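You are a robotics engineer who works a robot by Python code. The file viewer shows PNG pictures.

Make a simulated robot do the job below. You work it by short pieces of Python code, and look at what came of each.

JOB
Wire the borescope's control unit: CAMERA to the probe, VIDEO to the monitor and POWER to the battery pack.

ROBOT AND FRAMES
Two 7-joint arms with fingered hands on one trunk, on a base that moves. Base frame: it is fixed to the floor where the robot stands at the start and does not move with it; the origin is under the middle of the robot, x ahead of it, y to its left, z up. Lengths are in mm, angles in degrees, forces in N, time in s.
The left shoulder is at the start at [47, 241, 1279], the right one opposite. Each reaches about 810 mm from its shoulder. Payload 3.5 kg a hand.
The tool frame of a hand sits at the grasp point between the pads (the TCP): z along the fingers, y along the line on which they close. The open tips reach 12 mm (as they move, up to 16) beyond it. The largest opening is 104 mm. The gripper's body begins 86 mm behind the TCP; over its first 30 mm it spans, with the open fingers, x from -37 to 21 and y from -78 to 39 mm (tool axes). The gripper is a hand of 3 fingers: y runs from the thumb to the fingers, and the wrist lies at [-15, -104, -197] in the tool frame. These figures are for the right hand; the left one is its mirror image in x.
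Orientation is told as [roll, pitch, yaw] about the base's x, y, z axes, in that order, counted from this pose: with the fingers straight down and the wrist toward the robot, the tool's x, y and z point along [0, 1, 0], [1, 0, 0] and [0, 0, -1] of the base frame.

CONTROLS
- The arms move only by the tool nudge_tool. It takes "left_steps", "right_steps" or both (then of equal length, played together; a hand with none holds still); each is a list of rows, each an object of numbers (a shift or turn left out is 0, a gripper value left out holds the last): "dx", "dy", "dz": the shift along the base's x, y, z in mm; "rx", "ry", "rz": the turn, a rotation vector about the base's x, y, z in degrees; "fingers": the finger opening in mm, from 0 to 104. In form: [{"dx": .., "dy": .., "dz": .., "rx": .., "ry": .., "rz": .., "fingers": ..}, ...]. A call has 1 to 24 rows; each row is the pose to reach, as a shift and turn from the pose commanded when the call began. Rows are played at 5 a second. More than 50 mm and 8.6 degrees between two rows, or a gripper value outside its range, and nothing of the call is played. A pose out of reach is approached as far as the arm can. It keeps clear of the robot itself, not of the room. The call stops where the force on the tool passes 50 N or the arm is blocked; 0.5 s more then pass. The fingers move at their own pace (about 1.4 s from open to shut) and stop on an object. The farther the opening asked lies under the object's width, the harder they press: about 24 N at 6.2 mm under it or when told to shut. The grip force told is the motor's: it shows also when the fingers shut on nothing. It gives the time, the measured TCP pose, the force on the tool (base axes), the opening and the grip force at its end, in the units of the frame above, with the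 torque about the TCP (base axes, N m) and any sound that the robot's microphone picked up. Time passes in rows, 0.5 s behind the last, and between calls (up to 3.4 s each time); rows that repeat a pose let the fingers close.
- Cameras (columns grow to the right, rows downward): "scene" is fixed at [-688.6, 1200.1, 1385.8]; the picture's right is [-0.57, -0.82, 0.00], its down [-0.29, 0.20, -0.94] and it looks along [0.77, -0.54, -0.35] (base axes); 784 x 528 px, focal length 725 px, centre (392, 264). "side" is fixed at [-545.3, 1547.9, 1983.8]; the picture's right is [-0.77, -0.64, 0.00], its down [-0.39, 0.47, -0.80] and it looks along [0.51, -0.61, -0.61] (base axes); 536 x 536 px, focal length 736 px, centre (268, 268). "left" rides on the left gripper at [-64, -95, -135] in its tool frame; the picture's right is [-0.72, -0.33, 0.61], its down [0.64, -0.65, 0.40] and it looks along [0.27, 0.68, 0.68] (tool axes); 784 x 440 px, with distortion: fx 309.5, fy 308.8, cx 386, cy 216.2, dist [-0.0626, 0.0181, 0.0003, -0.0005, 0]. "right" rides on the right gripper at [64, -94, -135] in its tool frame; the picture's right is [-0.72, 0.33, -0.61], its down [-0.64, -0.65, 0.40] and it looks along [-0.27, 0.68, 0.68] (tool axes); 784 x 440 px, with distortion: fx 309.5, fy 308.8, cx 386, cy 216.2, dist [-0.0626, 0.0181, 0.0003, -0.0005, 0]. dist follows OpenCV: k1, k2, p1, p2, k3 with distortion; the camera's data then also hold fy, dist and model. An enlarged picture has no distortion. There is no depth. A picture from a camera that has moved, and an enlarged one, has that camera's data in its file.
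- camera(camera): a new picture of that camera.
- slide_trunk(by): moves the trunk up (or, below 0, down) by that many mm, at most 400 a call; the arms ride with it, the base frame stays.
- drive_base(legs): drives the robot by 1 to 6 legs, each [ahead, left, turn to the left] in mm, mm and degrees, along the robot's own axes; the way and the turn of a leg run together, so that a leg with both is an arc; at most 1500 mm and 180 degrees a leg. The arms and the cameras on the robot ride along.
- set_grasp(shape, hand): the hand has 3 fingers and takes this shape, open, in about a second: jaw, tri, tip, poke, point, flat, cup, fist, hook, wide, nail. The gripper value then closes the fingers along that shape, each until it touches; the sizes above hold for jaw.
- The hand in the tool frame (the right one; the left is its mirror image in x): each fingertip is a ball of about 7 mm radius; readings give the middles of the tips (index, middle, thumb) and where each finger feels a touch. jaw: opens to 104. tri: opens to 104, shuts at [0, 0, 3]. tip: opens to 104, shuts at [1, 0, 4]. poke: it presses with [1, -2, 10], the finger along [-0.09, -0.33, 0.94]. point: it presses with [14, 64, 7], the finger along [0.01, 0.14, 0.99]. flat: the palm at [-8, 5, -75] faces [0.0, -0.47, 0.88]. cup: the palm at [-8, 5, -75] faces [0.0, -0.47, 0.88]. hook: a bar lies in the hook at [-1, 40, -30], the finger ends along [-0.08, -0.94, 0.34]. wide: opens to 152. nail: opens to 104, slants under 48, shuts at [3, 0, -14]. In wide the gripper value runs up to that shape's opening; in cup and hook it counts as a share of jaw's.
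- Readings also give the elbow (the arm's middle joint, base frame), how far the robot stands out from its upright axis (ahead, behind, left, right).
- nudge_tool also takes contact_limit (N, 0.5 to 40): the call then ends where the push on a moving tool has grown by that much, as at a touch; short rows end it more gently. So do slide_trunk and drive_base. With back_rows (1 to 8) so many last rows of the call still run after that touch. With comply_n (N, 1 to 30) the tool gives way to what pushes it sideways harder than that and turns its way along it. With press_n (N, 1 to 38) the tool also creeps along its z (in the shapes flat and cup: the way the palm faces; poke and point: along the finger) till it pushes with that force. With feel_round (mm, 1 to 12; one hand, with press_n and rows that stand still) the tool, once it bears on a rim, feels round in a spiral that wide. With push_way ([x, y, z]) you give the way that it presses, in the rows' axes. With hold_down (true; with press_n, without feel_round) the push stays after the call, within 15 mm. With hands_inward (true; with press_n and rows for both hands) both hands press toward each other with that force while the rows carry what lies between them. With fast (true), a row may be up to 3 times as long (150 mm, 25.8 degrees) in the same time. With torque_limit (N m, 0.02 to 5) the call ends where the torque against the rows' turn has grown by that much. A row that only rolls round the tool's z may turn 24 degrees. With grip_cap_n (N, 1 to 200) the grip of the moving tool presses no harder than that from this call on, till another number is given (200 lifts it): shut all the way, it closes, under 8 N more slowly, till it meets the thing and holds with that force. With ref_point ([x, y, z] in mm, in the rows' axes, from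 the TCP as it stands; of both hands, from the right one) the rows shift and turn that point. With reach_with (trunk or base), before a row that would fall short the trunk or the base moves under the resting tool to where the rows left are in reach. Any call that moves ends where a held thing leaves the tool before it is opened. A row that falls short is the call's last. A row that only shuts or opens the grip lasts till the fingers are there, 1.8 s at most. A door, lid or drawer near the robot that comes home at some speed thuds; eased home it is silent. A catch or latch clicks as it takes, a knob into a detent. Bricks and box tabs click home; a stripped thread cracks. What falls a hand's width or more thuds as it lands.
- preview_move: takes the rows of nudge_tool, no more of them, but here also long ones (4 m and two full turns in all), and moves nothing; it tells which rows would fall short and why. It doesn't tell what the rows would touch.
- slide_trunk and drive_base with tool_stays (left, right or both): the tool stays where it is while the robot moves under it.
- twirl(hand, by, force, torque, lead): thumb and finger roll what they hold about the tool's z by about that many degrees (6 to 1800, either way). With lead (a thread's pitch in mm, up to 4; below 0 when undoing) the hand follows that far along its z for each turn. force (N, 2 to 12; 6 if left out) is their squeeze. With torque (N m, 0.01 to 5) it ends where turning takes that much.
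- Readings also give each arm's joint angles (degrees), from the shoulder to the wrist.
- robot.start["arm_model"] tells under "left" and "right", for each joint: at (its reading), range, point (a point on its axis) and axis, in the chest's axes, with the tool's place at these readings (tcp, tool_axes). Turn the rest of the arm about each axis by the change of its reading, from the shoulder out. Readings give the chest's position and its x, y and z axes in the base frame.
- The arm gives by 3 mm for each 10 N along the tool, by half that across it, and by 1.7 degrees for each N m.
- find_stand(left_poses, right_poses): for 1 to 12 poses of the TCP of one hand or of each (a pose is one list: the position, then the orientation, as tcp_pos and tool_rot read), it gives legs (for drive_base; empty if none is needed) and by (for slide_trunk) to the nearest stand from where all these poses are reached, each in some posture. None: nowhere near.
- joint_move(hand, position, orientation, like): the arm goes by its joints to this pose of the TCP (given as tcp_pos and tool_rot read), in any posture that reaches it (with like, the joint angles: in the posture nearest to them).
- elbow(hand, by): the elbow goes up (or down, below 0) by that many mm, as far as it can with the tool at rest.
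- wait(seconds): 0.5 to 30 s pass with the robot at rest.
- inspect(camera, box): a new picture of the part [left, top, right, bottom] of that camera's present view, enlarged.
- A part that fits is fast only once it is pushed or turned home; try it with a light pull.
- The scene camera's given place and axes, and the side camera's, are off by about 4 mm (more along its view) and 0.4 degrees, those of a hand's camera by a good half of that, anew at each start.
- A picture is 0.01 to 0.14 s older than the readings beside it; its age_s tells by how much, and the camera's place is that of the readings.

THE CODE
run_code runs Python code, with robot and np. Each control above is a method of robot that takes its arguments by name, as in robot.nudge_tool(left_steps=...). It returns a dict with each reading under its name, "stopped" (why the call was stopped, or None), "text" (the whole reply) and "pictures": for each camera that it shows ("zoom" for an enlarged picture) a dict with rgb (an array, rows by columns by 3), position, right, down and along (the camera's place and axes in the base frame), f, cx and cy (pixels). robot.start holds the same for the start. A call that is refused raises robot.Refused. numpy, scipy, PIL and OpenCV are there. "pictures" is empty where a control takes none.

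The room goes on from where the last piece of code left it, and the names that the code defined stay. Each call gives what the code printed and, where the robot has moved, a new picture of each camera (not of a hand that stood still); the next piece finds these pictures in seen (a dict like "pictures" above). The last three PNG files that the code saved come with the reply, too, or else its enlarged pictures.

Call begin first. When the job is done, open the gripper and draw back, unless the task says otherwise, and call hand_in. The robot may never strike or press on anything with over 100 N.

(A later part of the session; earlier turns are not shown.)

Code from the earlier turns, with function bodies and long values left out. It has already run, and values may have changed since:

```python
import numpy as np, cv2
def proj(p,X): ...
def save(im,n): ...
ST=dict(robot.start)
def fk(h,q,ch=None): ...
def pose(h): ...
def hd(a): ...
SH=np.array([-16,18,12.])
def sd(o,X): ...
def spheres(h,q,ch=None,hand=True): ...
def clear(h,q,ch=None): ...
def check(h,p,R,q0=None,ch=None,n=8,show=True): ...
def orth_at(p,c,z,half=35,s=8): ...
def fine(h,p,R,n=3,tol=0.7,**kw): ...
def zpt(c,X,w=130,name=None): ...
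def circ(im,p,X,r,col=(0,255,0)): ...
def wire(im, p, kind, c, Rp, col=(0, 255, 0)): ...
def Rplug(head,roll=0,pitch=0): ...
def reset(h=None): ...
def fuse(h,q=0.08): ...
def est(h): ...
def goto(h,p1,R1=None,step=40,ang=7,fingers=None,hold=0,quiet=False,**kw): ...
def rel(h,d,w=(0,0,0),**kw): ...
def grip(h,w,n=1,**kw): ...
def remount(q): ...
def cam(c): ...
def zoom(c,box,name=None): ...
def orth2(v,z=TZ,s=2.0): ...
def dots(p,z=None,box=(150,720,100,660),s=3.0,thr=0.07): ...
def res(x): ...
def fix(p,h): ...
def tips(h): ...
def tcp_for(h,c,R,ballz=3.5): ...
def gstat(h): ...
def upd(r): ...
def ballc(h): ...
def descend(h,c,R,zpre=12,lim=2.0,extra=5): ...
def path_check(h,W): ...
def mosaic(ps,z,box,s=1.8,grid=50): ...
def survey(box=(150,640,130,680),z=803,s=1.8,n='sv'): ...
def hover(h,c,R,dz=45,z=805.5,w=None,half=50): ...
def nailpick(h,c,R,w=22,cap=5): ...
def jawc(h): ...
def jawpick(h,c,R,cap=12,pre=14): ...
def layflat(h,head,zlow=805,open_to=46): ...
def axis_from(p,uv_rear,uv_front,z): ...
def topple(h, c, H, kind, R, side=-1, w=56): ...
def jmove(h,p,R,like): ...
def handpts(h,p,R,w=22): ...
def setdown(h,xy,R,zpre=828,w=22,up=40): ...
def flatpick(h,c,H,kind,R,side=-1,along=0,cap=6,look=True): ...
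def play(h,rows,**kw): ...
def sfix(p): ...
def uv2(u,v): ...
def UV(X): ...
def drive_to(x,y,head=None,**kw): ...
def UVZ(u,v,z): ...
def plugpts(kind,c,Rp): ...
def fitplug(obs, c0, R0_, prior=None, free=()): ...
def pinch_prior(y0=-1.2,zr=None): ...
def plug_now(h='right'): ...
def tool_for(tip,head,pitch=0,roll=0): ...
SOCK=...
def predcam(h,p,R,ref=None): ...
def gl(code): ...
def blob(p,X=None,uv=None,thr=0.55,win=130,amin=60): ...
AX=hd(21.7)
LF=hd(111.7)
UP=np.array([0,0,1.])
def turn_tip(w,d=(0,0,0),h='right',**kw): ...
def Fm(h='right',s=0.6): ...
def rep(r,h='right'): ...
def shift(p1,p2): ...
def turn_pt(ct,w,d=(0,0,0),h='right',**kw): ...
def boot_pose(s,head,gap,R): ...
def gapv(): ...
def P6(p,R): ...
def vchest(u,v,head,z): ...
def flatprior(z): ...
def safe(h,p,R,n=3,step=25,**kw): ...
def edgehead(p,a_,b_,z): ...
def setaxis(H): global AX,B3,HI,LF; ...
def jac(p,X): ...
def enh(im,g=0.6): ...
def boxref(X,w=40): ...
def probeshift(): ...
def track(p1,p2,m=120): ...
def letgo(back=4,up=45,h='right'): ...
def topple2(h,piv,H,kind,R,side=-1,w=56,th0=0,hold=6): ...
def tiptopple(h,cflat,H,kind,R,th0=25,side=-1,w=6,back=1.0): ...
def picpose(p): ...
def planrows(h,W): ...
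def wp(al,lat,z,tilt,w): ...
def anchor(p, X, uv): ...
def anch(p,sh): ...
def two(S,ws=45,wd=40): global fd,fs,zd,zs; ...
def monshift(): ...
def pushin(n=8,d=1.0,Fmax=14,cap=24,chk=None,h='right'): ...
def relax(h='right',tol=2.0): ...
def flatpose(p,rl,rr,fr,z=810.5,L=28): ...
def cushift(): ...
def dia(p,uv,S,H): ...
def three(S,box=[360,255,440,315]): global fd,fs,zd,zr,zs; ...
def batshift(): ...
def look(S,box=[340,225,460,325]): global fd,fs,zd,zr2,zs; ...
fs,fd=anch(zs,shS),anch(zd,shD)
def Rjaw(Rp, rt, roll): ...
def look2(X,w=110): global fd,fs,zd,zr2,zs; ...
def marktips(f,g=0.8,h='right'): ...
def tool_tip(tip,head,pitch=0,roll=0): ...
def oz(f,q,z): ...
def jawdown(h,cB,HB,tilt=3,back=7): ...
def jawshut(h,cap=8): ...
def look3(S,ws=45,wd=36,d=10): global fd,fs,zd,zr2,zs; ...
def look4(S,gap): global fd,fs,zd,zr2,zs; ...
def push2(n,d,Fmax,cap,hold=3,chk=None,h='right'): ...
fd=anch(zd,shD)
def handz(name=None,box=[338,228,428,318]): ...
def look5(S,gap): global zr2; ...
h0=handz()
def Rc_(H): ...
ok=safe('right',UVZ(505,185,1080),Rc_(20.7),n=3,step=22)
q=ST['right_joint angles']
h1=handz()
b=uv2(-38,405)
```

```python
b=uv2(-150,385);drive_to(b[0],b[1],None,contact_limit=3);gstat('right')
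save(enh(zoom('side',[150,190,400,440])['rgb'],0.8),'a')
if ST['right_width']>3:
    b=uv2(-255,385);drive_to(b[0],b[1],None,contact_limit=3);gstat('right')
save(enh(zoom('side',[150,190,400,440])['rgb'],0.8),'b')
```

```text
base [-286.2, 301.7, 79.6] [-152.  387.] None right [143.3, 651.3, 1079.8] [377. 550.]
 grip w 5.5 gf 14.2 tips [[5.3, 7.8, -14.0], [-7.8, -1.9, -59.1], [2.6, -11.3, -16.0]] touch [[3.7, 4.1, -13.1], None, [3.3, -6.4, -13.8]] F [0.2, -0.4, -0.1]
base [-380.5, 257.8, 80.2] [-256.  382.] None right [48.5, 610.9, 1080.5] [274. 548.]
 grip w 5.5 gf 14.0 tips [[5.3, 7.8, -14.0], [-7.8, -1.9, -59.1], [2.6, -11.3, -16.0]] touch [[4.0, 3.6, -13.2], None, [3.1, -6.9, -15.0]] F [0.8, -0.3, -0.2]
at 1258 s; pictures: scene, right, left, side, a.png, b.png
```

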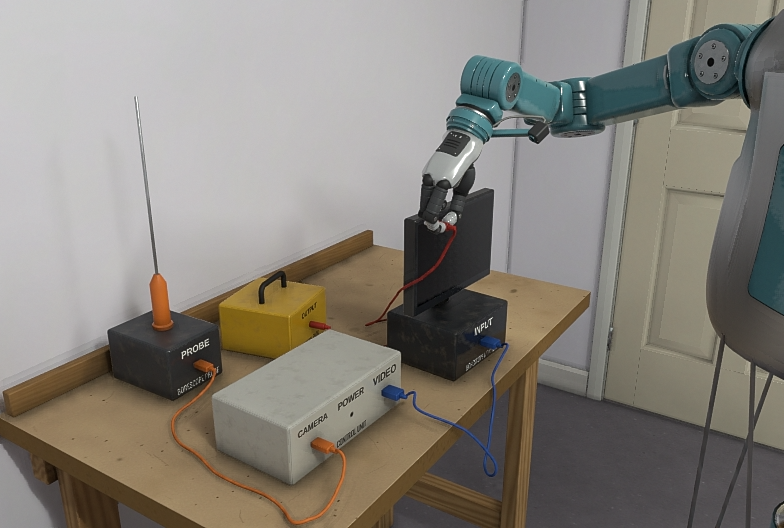

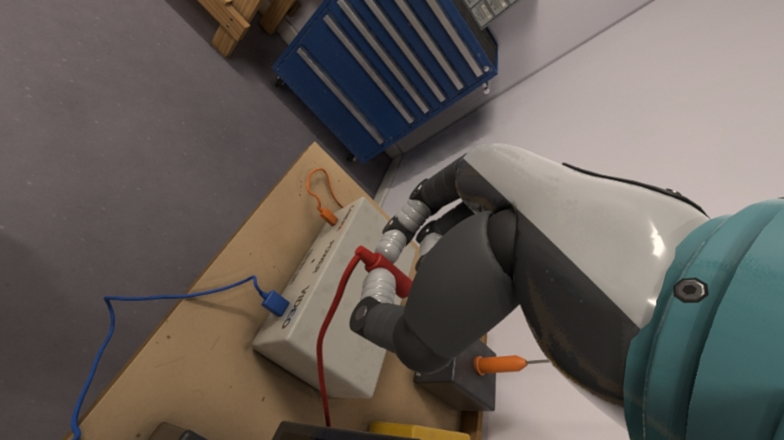

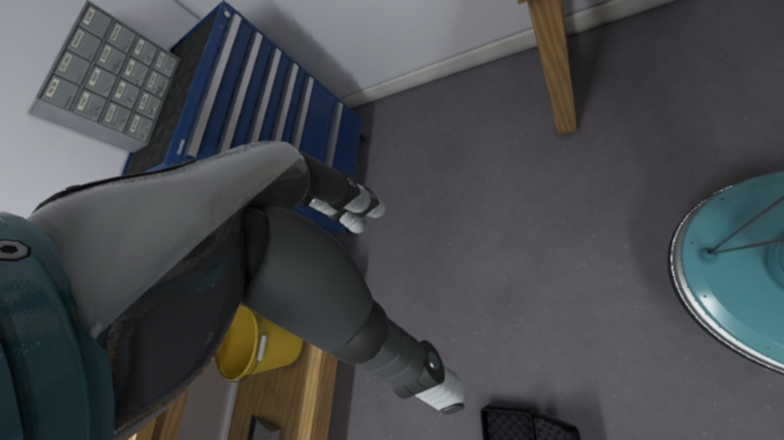

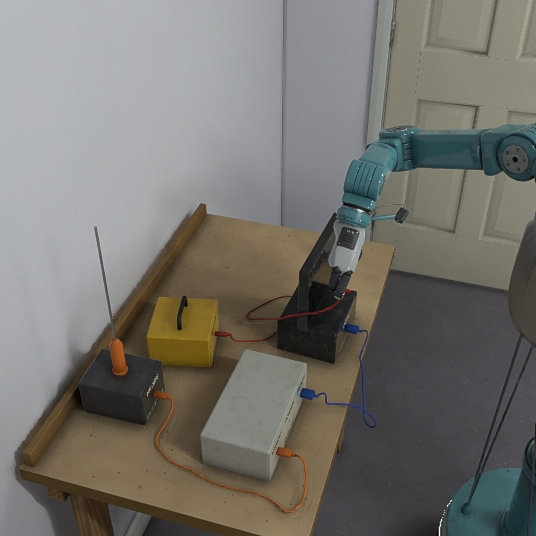

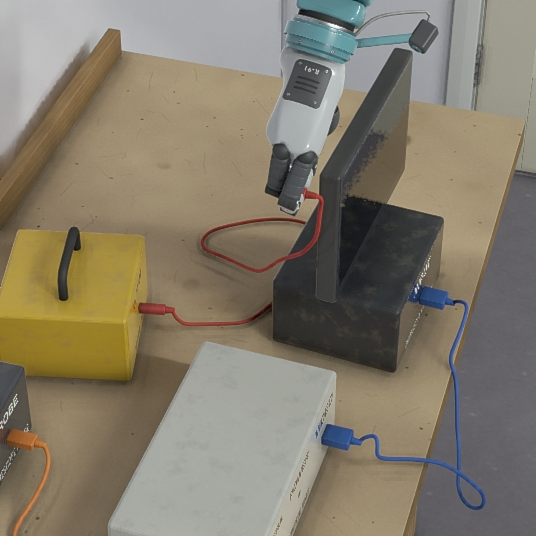

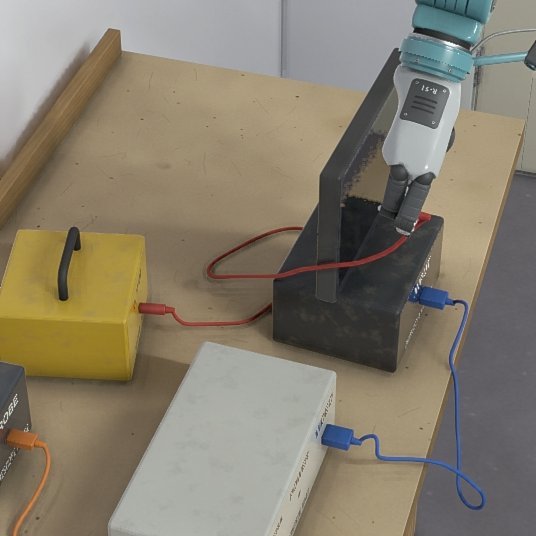

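```python
q=check('right',UVZ(215,520,960),Rc_(20.7))
ok=safe('right',UVZ(215,520,960),Rc_(20.7),n=3,step=15,contact_limit=3);gstat('right')
save(enh(zoom('side',[190,250,430,490])['rgb'],0.8),'a')
```

```text
err 0/0 end (93, 'screen', 'wrist') worst (87, 'screen', 'palm') q [-17.  58.   4. 130.  47. -55.   2.] elbow [ 111.  184. 1147.]
at [  3.3 562.  959.9] clear (96, 'screen', 'wrist') q [-17.2, 57.9, 3.3, 129.8, 45.9, -55.5, 2.1]
 grip w 5.5 gf 14.0 tips [[5.3, 7.8, -14.0], [-7.8, -1.9, -59.1], [2.6, -11.3, -16.0]] touch [[4.2, 4.6, -13.5], None, [3.4, -7.4, -13.2]] F [0.2, 0.3, -0.3]
at 1265 s; pictures: scene, right, side, a.png
```

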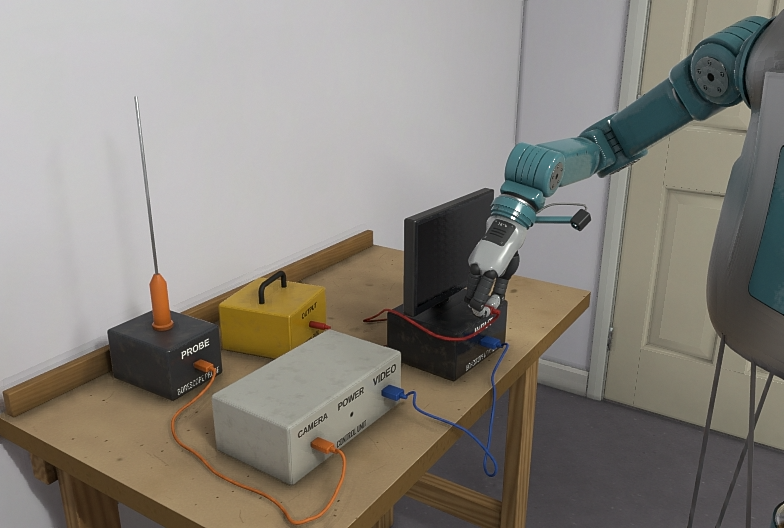

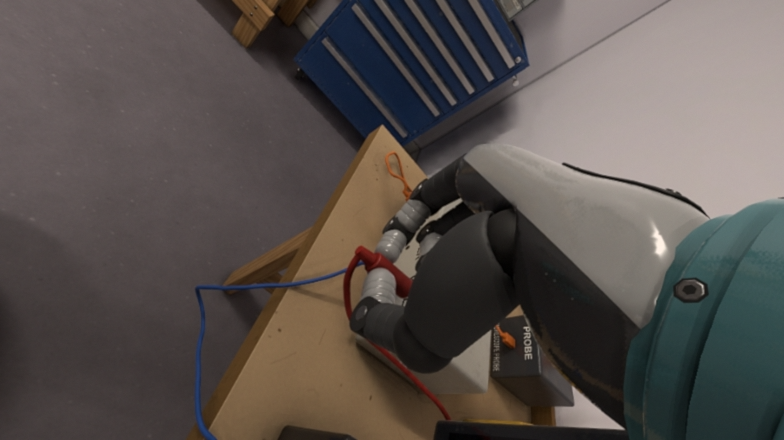

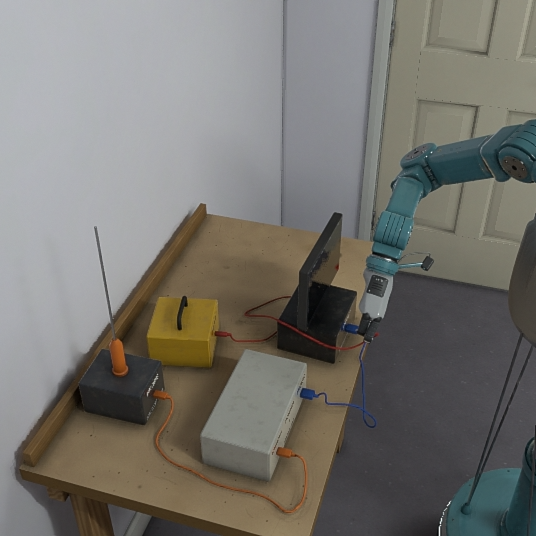

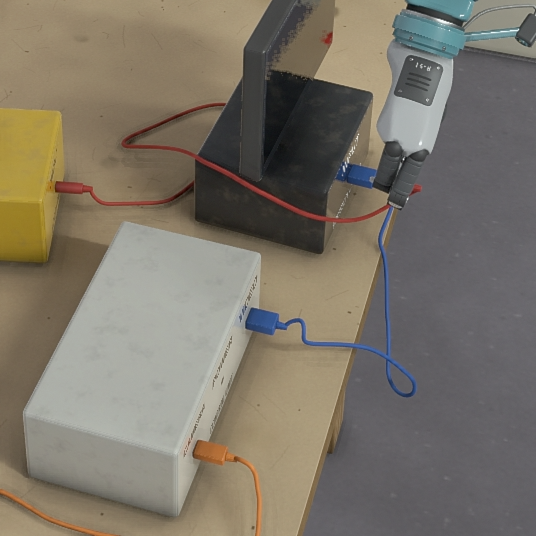

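```python
q=check('right',UVZ(215,500,885),Rc_(20.7))
ok=safe('right',UVZ(215,500,885),Rc_(20.7),n=2,step=15,contact_limit=3);gstat('right')
q=ST['right_joint angles']
for (u,v,hh) in [(-256,450,80),(-250,560,80),(-235,570,80)]:
    ch=vchest(u,v,hh,1305);print((u,v),clear('right',q,ch),UV(fk('right',q,ch)[0]))
if ok:
    b=uv2(-245,560);drive_to(b[0],b[1],None,contact_limit=3);gstat('right')
save(enh(zoom('side',[190,250,430,490])['rgb'],0.8),'a')
```

```text
err 0/0 end (87, 'screen', 'wrist') worst (87, 'screen', 'wrist') q [-22.  53.  -1. 120.  42. -44.  -5.] elbow [  89.  164. 1129.]
at [ 11.9 545.  887.2] clear (88, 'screen', 'wrist') q [-22.0, 53.2, -1.3, 120.6, 41.8, -43.5, -4.7]
 grip w 5.5 gf 13.7 tips [[5.3, 7.8, -14.0], [-7.8, -1.9, -59.1], [2.6, -11.3, -16.0]] touch [[3.4, 3.5, -12.7], None, [2.4, -6.9, -14.0]] F [0.4, 0.1, -0.4]
(-256, 450) (92, 'screen', 'wrist') [215. 569.]
(-250, 560) (108, 'cu', 'palm') [221. 679.]
(-235, 570) (96, 'cu', 'palm') [236. 689.]
base [-435.5, 427.9, 79.7] [-243.  560.] None right [-42.2, 714.7, 886.9] [229. 678.]
 grip w 5.5 gf 13.6 tips [[5.3, 7.8, -14.0], [-7.8, -1.9, -59.1], [2.3, -11.6, -16.3]] touch [[4.0, 3.9, -12.1], None, [2.6, -7.1, -13.9]] F [-0.8, 0.8, 0.1]
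at 1273 s; pictures: scene, right, left, side, a.png
```

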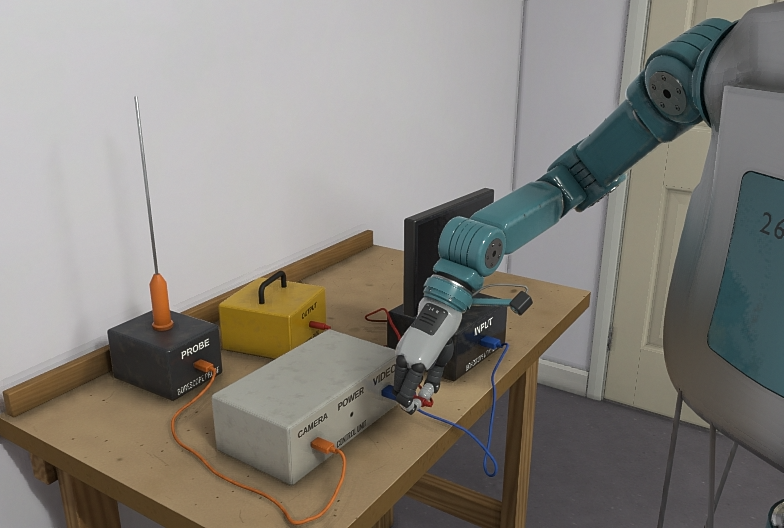

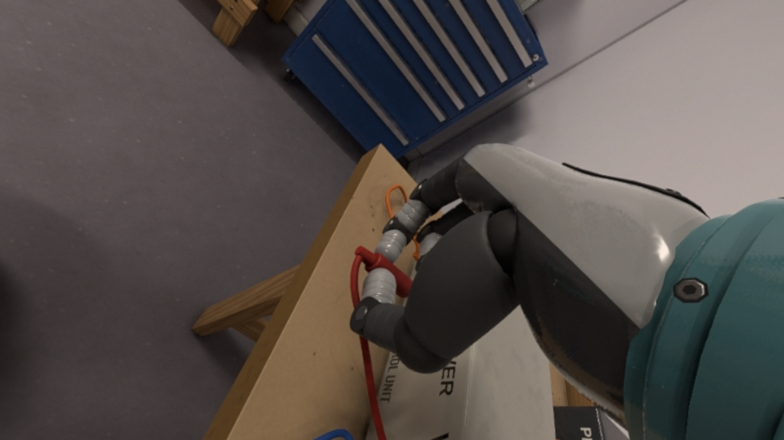

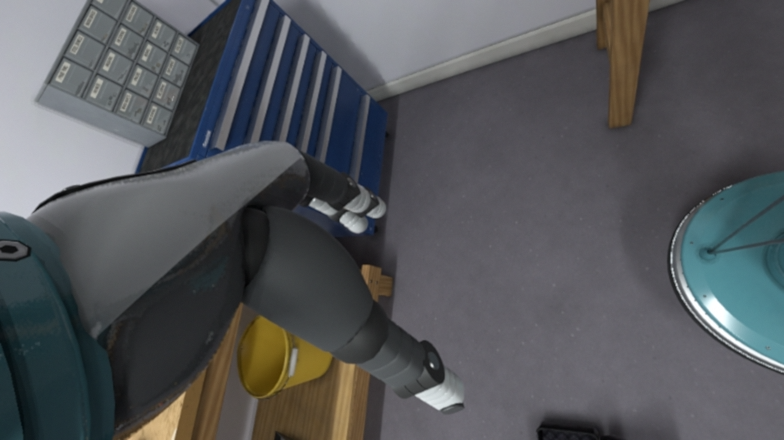

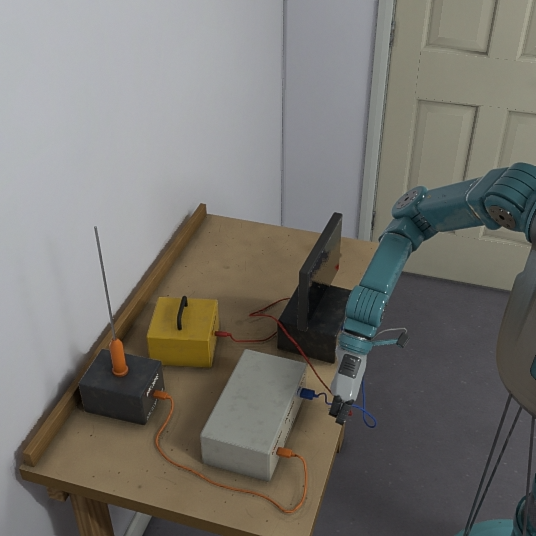

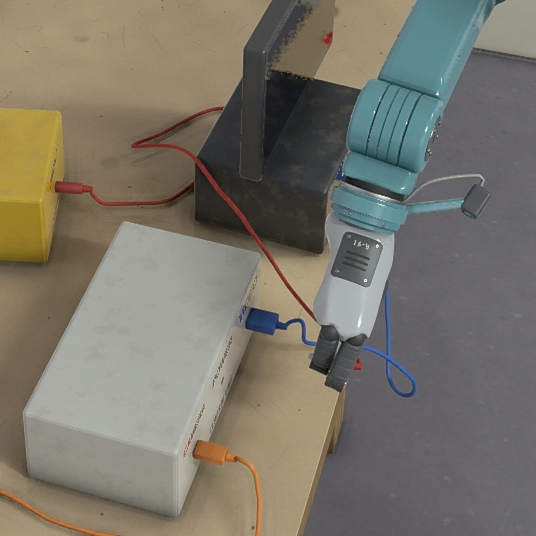

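```python
setaxis(20.7);S=SOCK['POW'].copy()
pv=S-AX*62+LF*25+UP*75
check('right',pv,Rc_(20.7));ok=safe('right',pv,Rc_(20.7),n=2,step=12,contact_limit=3,hold=1);gstat('right')
zr2=zpt('right',S,90);zs=zpt('scene',S-SH,40);zd=zpt('side',S-SH,36)
save(enh(zr2['rgb'],0.8),'a');save(np.hstack([enh(zs['rgb'],0.9),enh(zd['rgb'],0.9)[:528]]),'b');print(proj(zr2,S))
```

```text
err 0/0 end (77, 'screen', 'fore') worst (77, 'screen', 'fore') q [-10.  58.  -4. 116.  51. -48.  -7.] elbow [  57.  372. 1141.]
at [-13.1 756.6 920. ] clear (77, 'screen', 'fore') q [-10.8, 57.9, -3.8, 115.8, 51.0, -47.1, -6.9]
 grip w 5.5 gf 13.5 tips [[5.3, 7.8, -14.0], [-7.8, -1.9, -59.1], [2.3, -11.6, -16.3]] touch [[3.8, 4.5, -12.2], None, [2.6, -6.6, -13.6]] F [0.1, -0.3, 0.5]
[395.3 218.7]
at 1276 s; pictures: scene, right, side, a.png, b.png
```

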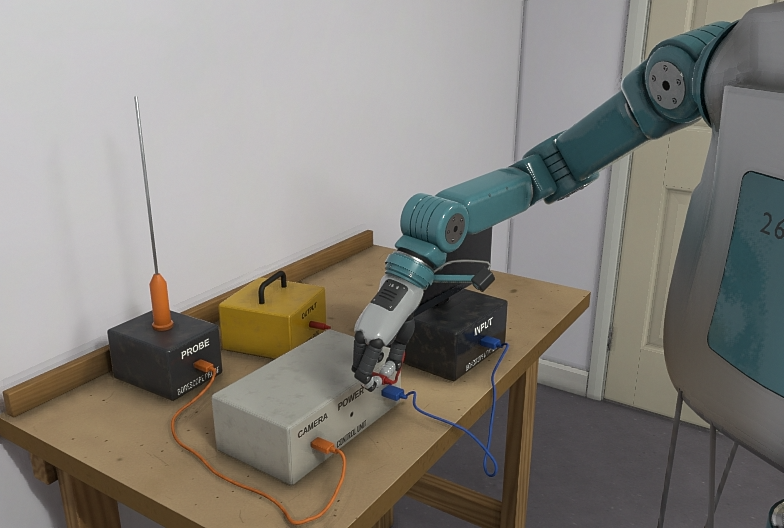

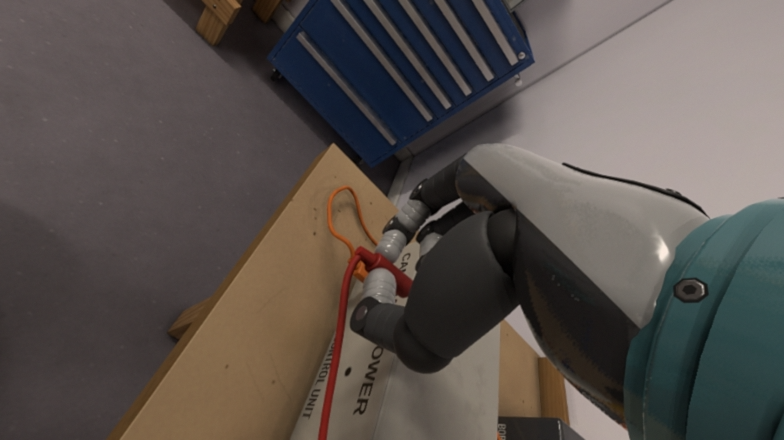

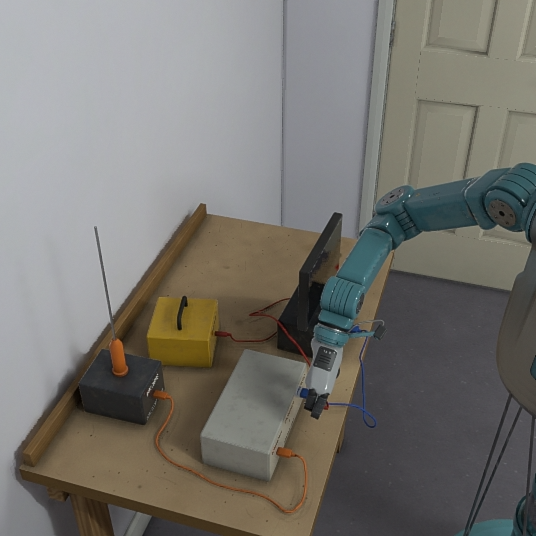

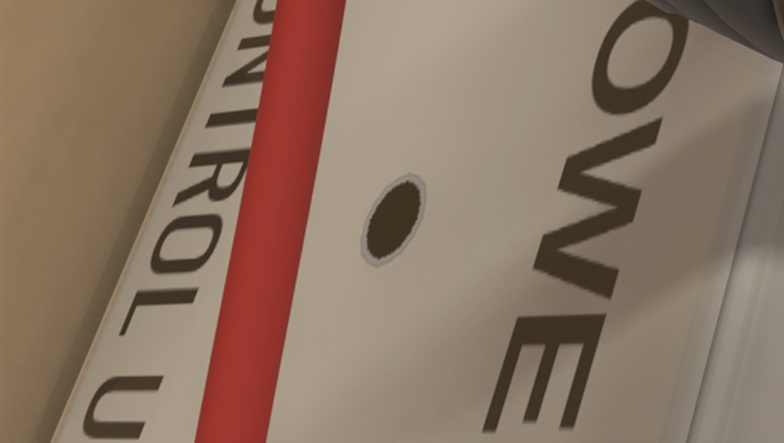

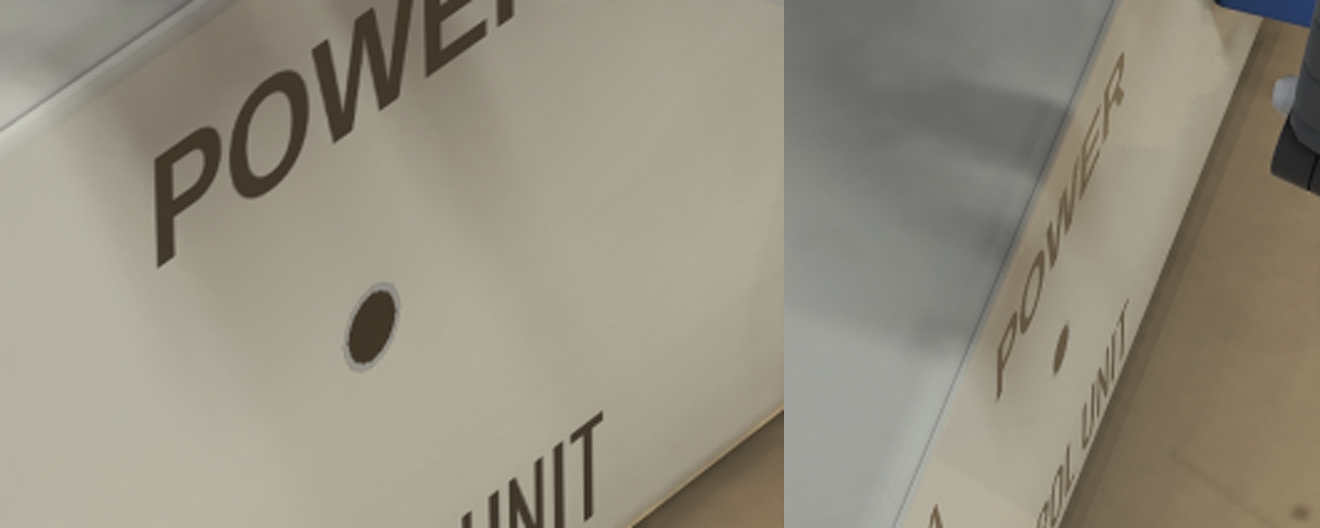

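```python
cen,_=blob(zr2,S);S=oz(zr2,cen,844.5);print(S,cen)
cs,_=blob(zs,uv=(372,327),win=70);cd,_=blob(zd,uv=(277,349),win=35,thr=0.8,amin=40);print(cs,cd)
shS=anchor(zs,S,cs);shD=anchor(zd,S,cd);print(shS,shD)
CU3=zoom('scene',[255,440,305,474]);save(CU3['rgb'],'z')
def cush3():return track(CU3,zoom('scene',[255,440,305,474]))
p1,R1=tool_tip(S-AX*13,HI);check('right',p1,R1)
ok=safe('right',p1-AX*15+UP*10,R1,n=2,step=12,contact_limit=3)
r=goto('right',p1,R1,step=3,quiet=True,hold=2,contact_limit=3);gstat('right')
look5(S,13)
```

```text
[ 53.2 754.8 844.5] [393.1 219.5]
[371.4 326.6] [276.5 348.7]
[-14.3  15.1  16.7] [-9.9 11.9 19.4]
err 0/0 end (21, 'cu', 'palm') worst (21, 'cu', 'palm') q [-10.  54. -11. 100.  55. -34. -21.] elbow [  41.  369. 1120.]
at [ -0.4 736.9 840.7] clear (39, 'cu', 'palm') q [-12.6, 53.4, -9.6, 104.5, 50.2, -35.9, -15.5]
 grip w 5.5 gf 13.9 tips [[5.6, 8.8, -13.5], [-7.8, -1.9, -59.1], [2.3, -11.6, -16.3]] touch [[3.8, 4.1, -12.9], None, [3.3, -7.4, -13.7]] F [1.0, 0.1, 0.0]
hand [592. 375.] [[4.83, 4.57], [1.84, -6.44], [5.96, -1.56]]
[[-10.7, -4.1], [-8.1, 6.0], [-0.3, -11.6]]
[[-8.8, -2.3], [-2.8, 6.7], [0.2, -6.2]]
at 1282 s; pictures: scene, right, side, a.png, b.png, c.png
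```

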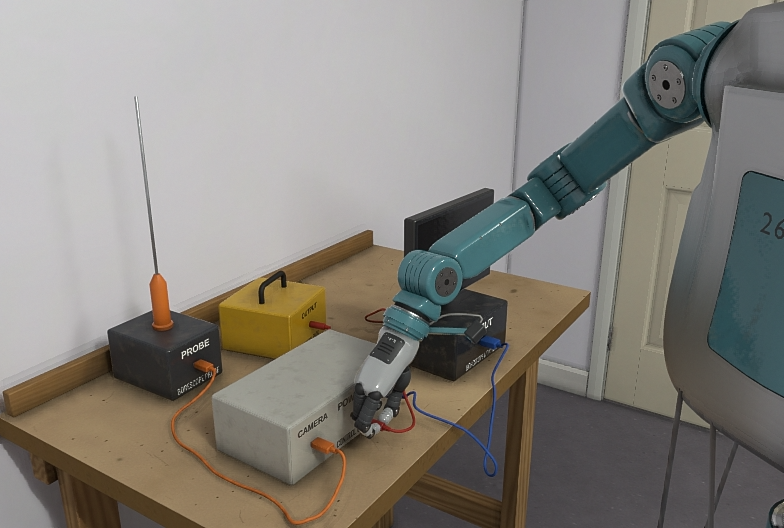

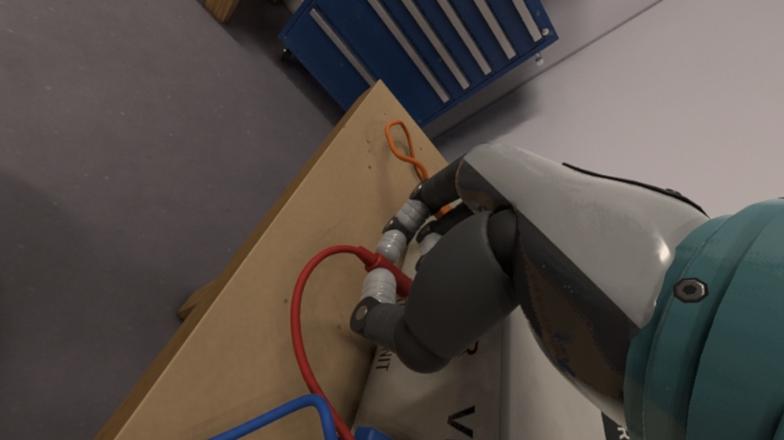

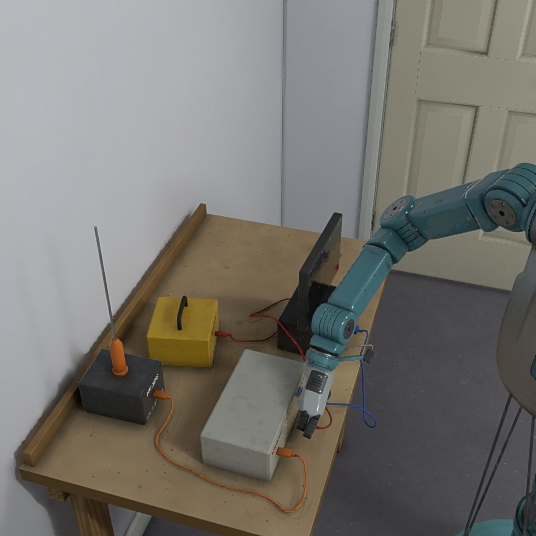

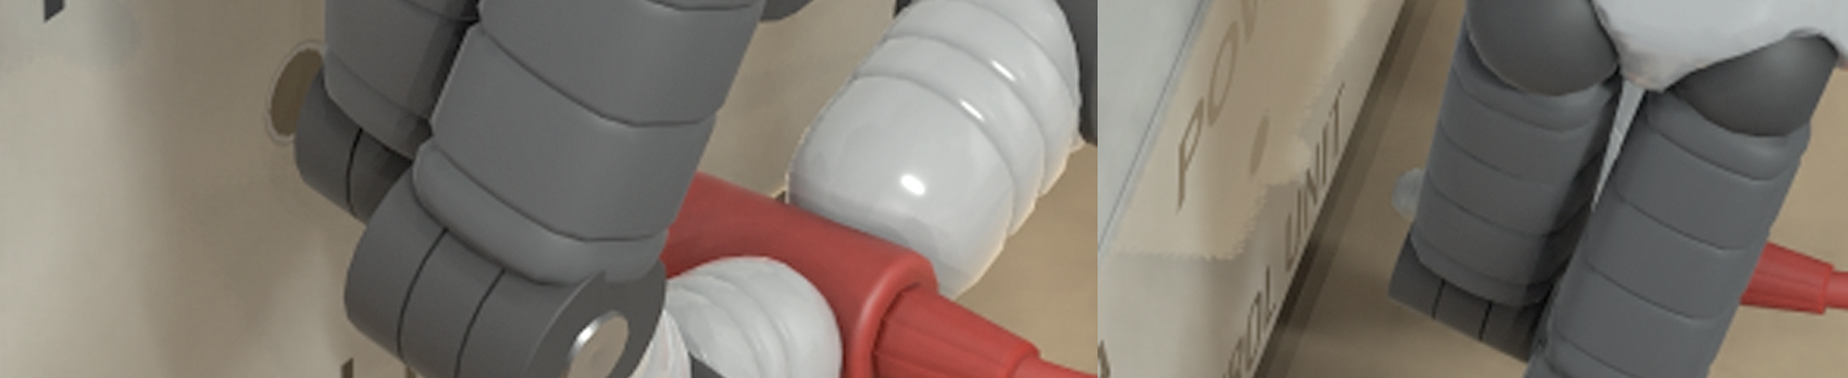

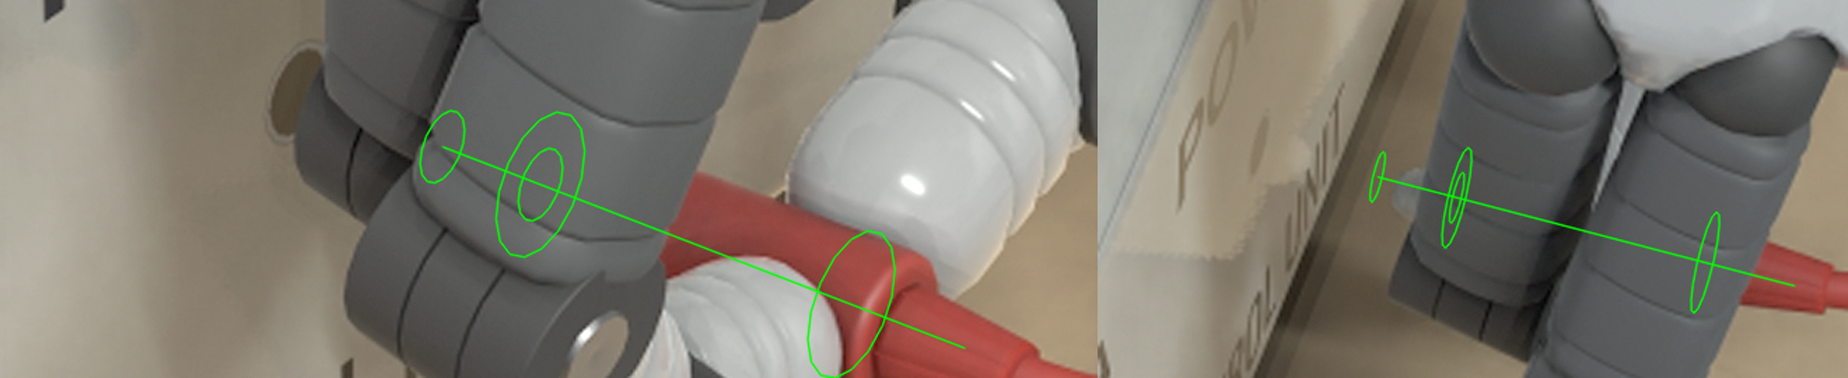

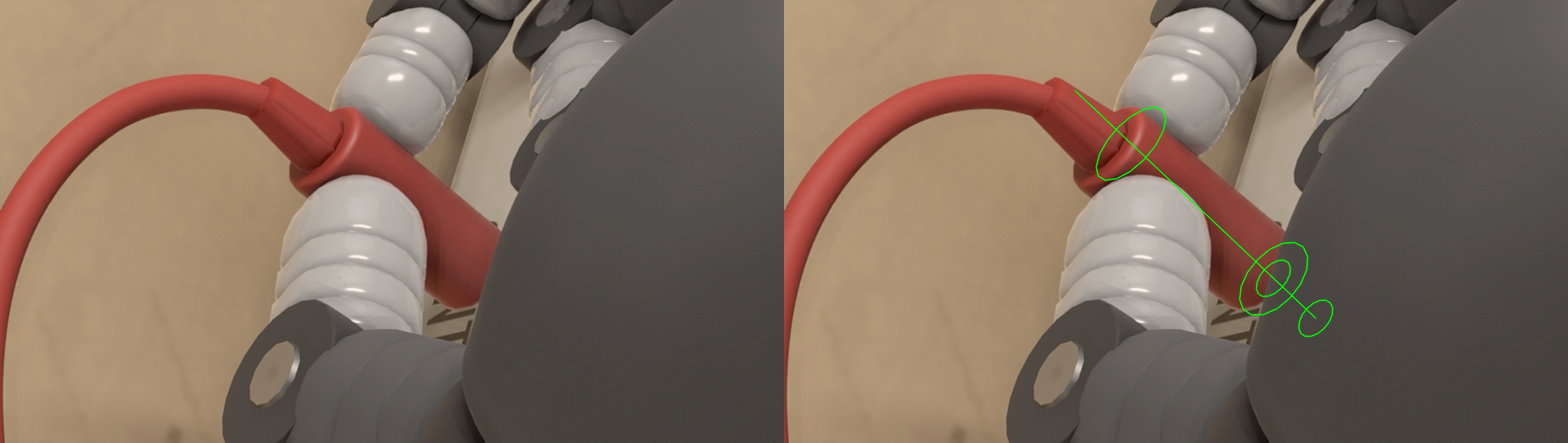

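```python
def look6(S,gap):
    global zr2,zs,zd,fs,fd
    zs=zpt('scene',S-AX*(20+gap/2)-shS,66);zd=zpt('side',S-AX*(20+gap/2)-shD,48);fs,fd=anch(zs,shS),anch(zd,shD);ims=[];raw=[]
    for f in (fs,fd):
        im=enh(f['rgb'],0.9).copy();raw.append(im.copy()[:528]);wire(im,f,'r',S-AX*(23.5+gap),Rplug(HI,0,0));ims.append(im[:528])
    save(cv2.resize(np.hstack(raw)[100:460],None,fx=1.4,fy=1.4,interpolation=cv2.INTER_CUBIC),'a');save(cv2.resize(np.hstack(ims)[100:460],None,fx=1.4,fy=1.4,interpolation=cv2.INTER_CUBIC),'b')
    zr2=handz(box=[338,228,438,328]);im=enh(zr2['rgb'],0.7).copy();im2=im.copy();wire(im2,zr2,'r',S-AX*(23.5+gap),Rplug(HI,0,0));save(np.hstack([im,im2]),'c')
    print('hand',jac(zr2,S-AX*25).tolist())
    for f,o in((fs,0),(fd,784)):print((jac(f,S-AX*20)*1.4).round(1).tolist(),[((proj(f,S-AX*(gap+k))+[o,-100])*1.4).round(0).tolist() for k in(0,37.5,47.5)])
p,R=pose('right');tipT=R.T@(S-AX*15.3+LF*0.75-UP*1.45-p);print(tipT)
r=turn_pt(tipT,LF*1.0-UP*3.5,AX*7-LF*0.75+UP*1.45,step=1.5,ang=1.5,quiet=True,hold=2,contact_limit=3);gstat('right')
look6(S,8.3)
```

```text
[-29.8  -0.9  -8.4]
 grip w 5.5 gf 13.9 tips [[4.8, 7.7, -13.5], [-7.8, -1.9, -59.1], [2.3, -11.6, -16.3]] touch [[4.2, 4.5, -11.7], None, [3.1, -6.7, -14.4]] F [0.0, 0.7, -0.8]
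hand [[5.21, 4.26], [1.7, -6.65], [5.77, -1.81]]
[[-9.5, -3.7], [-7.0, 5.4], [-0.2, -10.1]] [[407.0, 175.0], [765.0, 313.0], [863.0, 351.0]]
[[-7.4, -1.9], [-2.2, 5.6], [0.2, -5.1]] [[1355.0, 211.0], [1631.0, 283.0], [1705.0, 303.0]]
at 1284 s; pictures: scene, right, side, a.png, b.png, c.png
```

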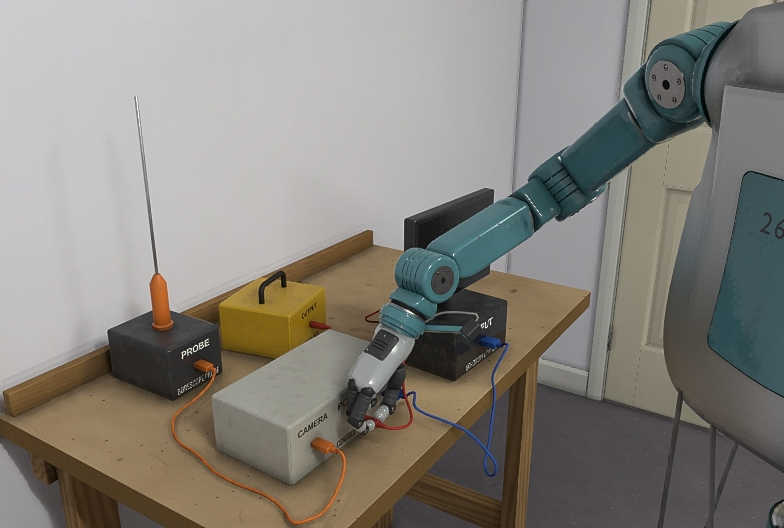

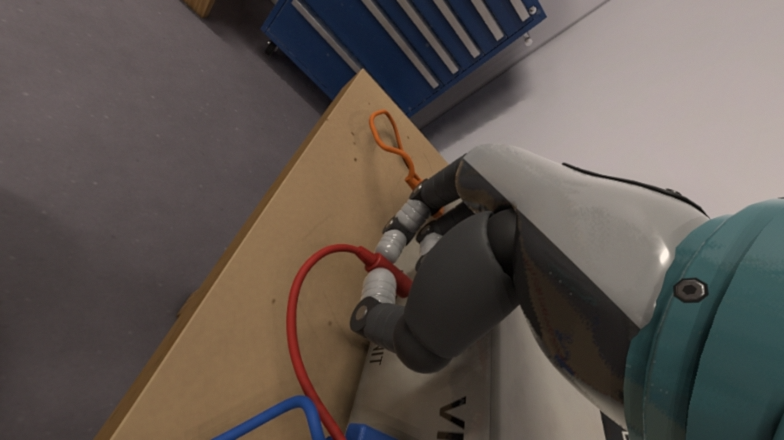

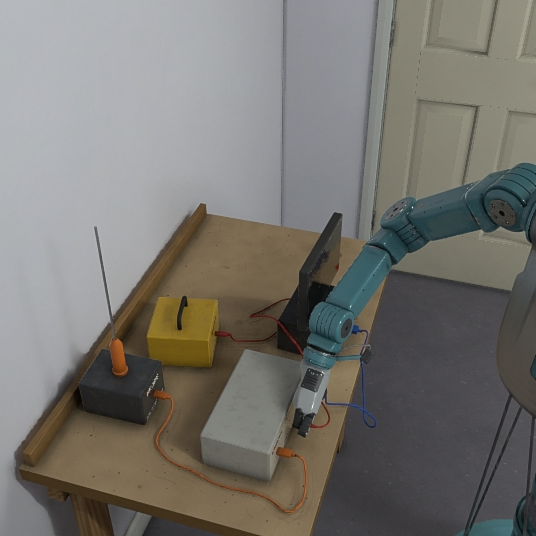

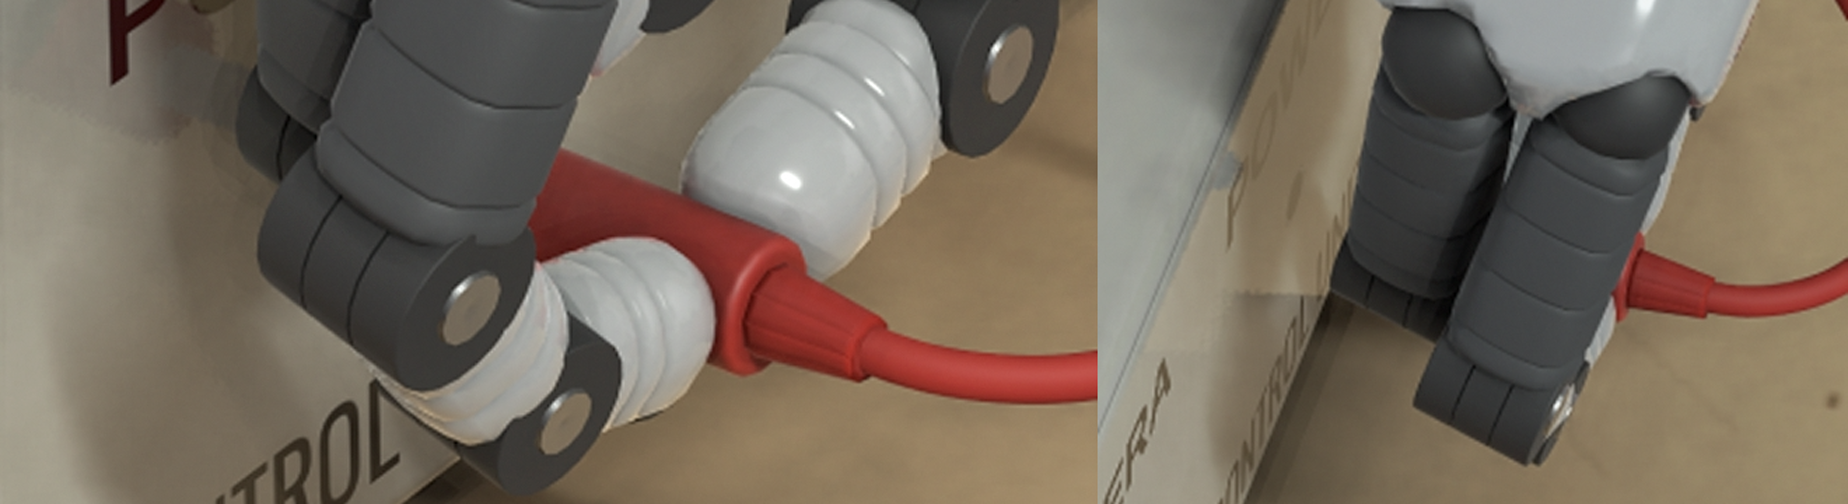

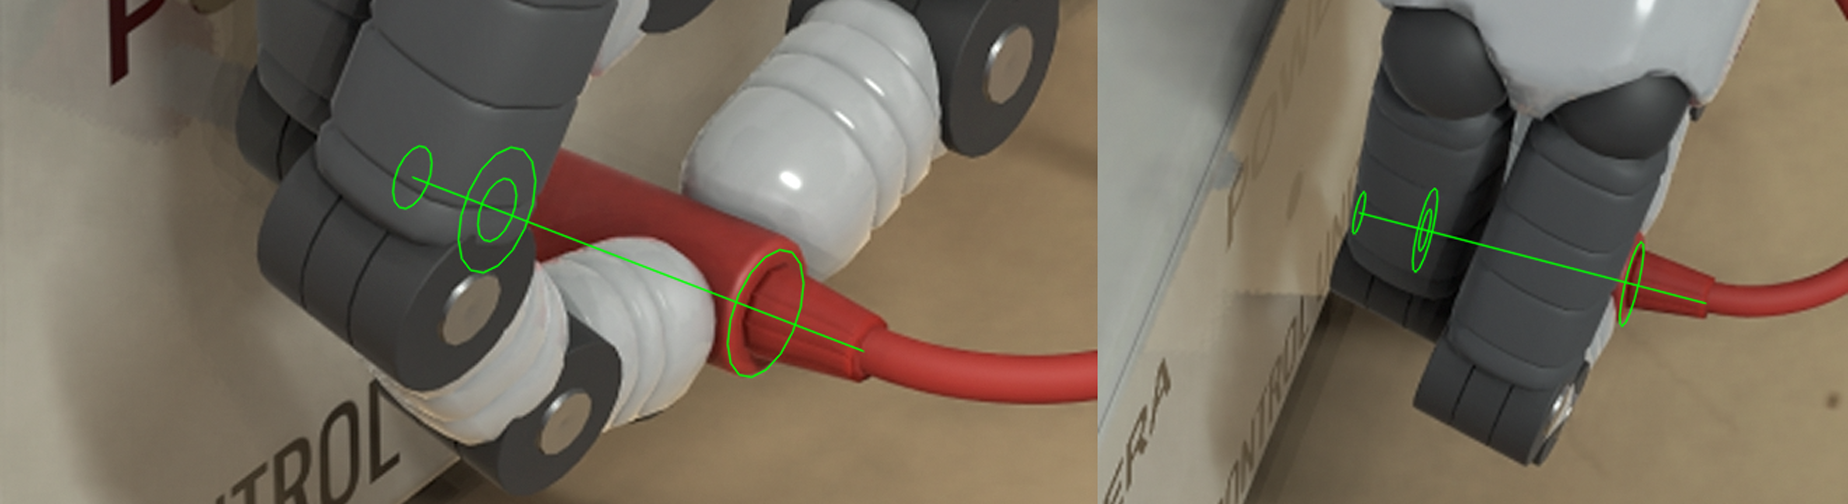

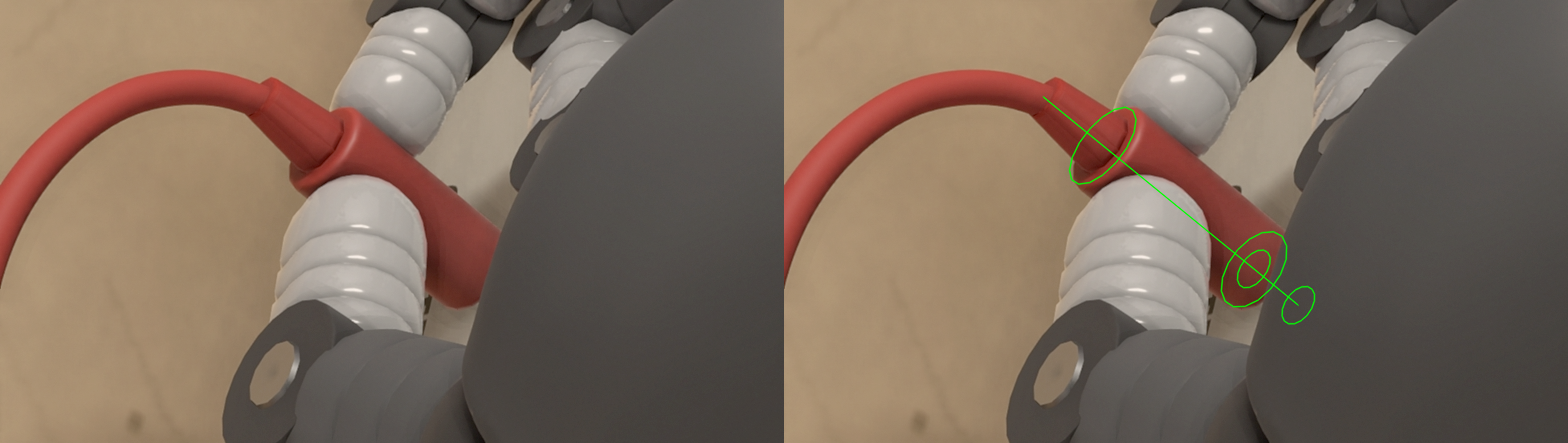

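```python
r=rel('right',AX*6-UP*1.0,step=1.5,quiet=True,hold=2,contact_limit=3);gstat('right')
pC=pose('right')[0].copy()
print(push2(6,1.0,2.8,14))
look6(S,-2.5)
```

```text
grip w 5.5 gf 14.2 tips [[6.2, 8.5, -14.0], [-7.8, -1.9, -59.1], [2.3, -11.6, -16.3]] touch [[4.2, 4.0, -11.7], None, [3.4, -6.8, -13.9]] F [-0.2, 0.4, 0.8]
[ 1.7 -0.6  1. ] F [-0.2  0.6  0.8] M [ 0. -0.  0.] gf 14.7 w 5.5 None
      [[3.9, 4.2, -12.2], None, [2.9, -7.4, -14.0]] (0, 0)
[3.7 0.4 1.4] F [ 0.6  0.7 -0.1] M [ 0. -0.  0.] gf 14.1 w 5.5 None
      [[4.2, 4.1, -11.1], None, [3.2, -7.0, -13.7]] (0, 0)
[3.6 1.1 1. ] F [-0.4 -0.1  0.1] M [-0. -0.  0.] gf 13.9 w 5.5 None
      [[4.2, 4.1, -11.5], None, [2.7, -7.0, -14.3]] (0, 0)
[5.9 0.2 2.3] F [-3.   1.  -0.1] M [0. 0. 0.] gf 14.0 w 5.5 None
      [[4.1, 3.8, -12.1], None, [2.9, -7.3, -13.9]] (0, 0)
force
hand [[5.52, 4.47], [2.0, -6.75], [5.74, -1.98]]
[[-9.5, -3.7], [-7.0, 5.4], [-0.2, -10.1]] [[356.0, 153.0], [710.0, 289.0], [807.0, 326.0]]
[[-7.4, -1.9], [-2.2, 5.6], [0.2, -5.1]] [[1323.0, 191.0], [1598.0, 263.0], [1672.0, 282.0]]
at 1291 s; pictures: scene, right, side, a.png, b.png, c.png
```

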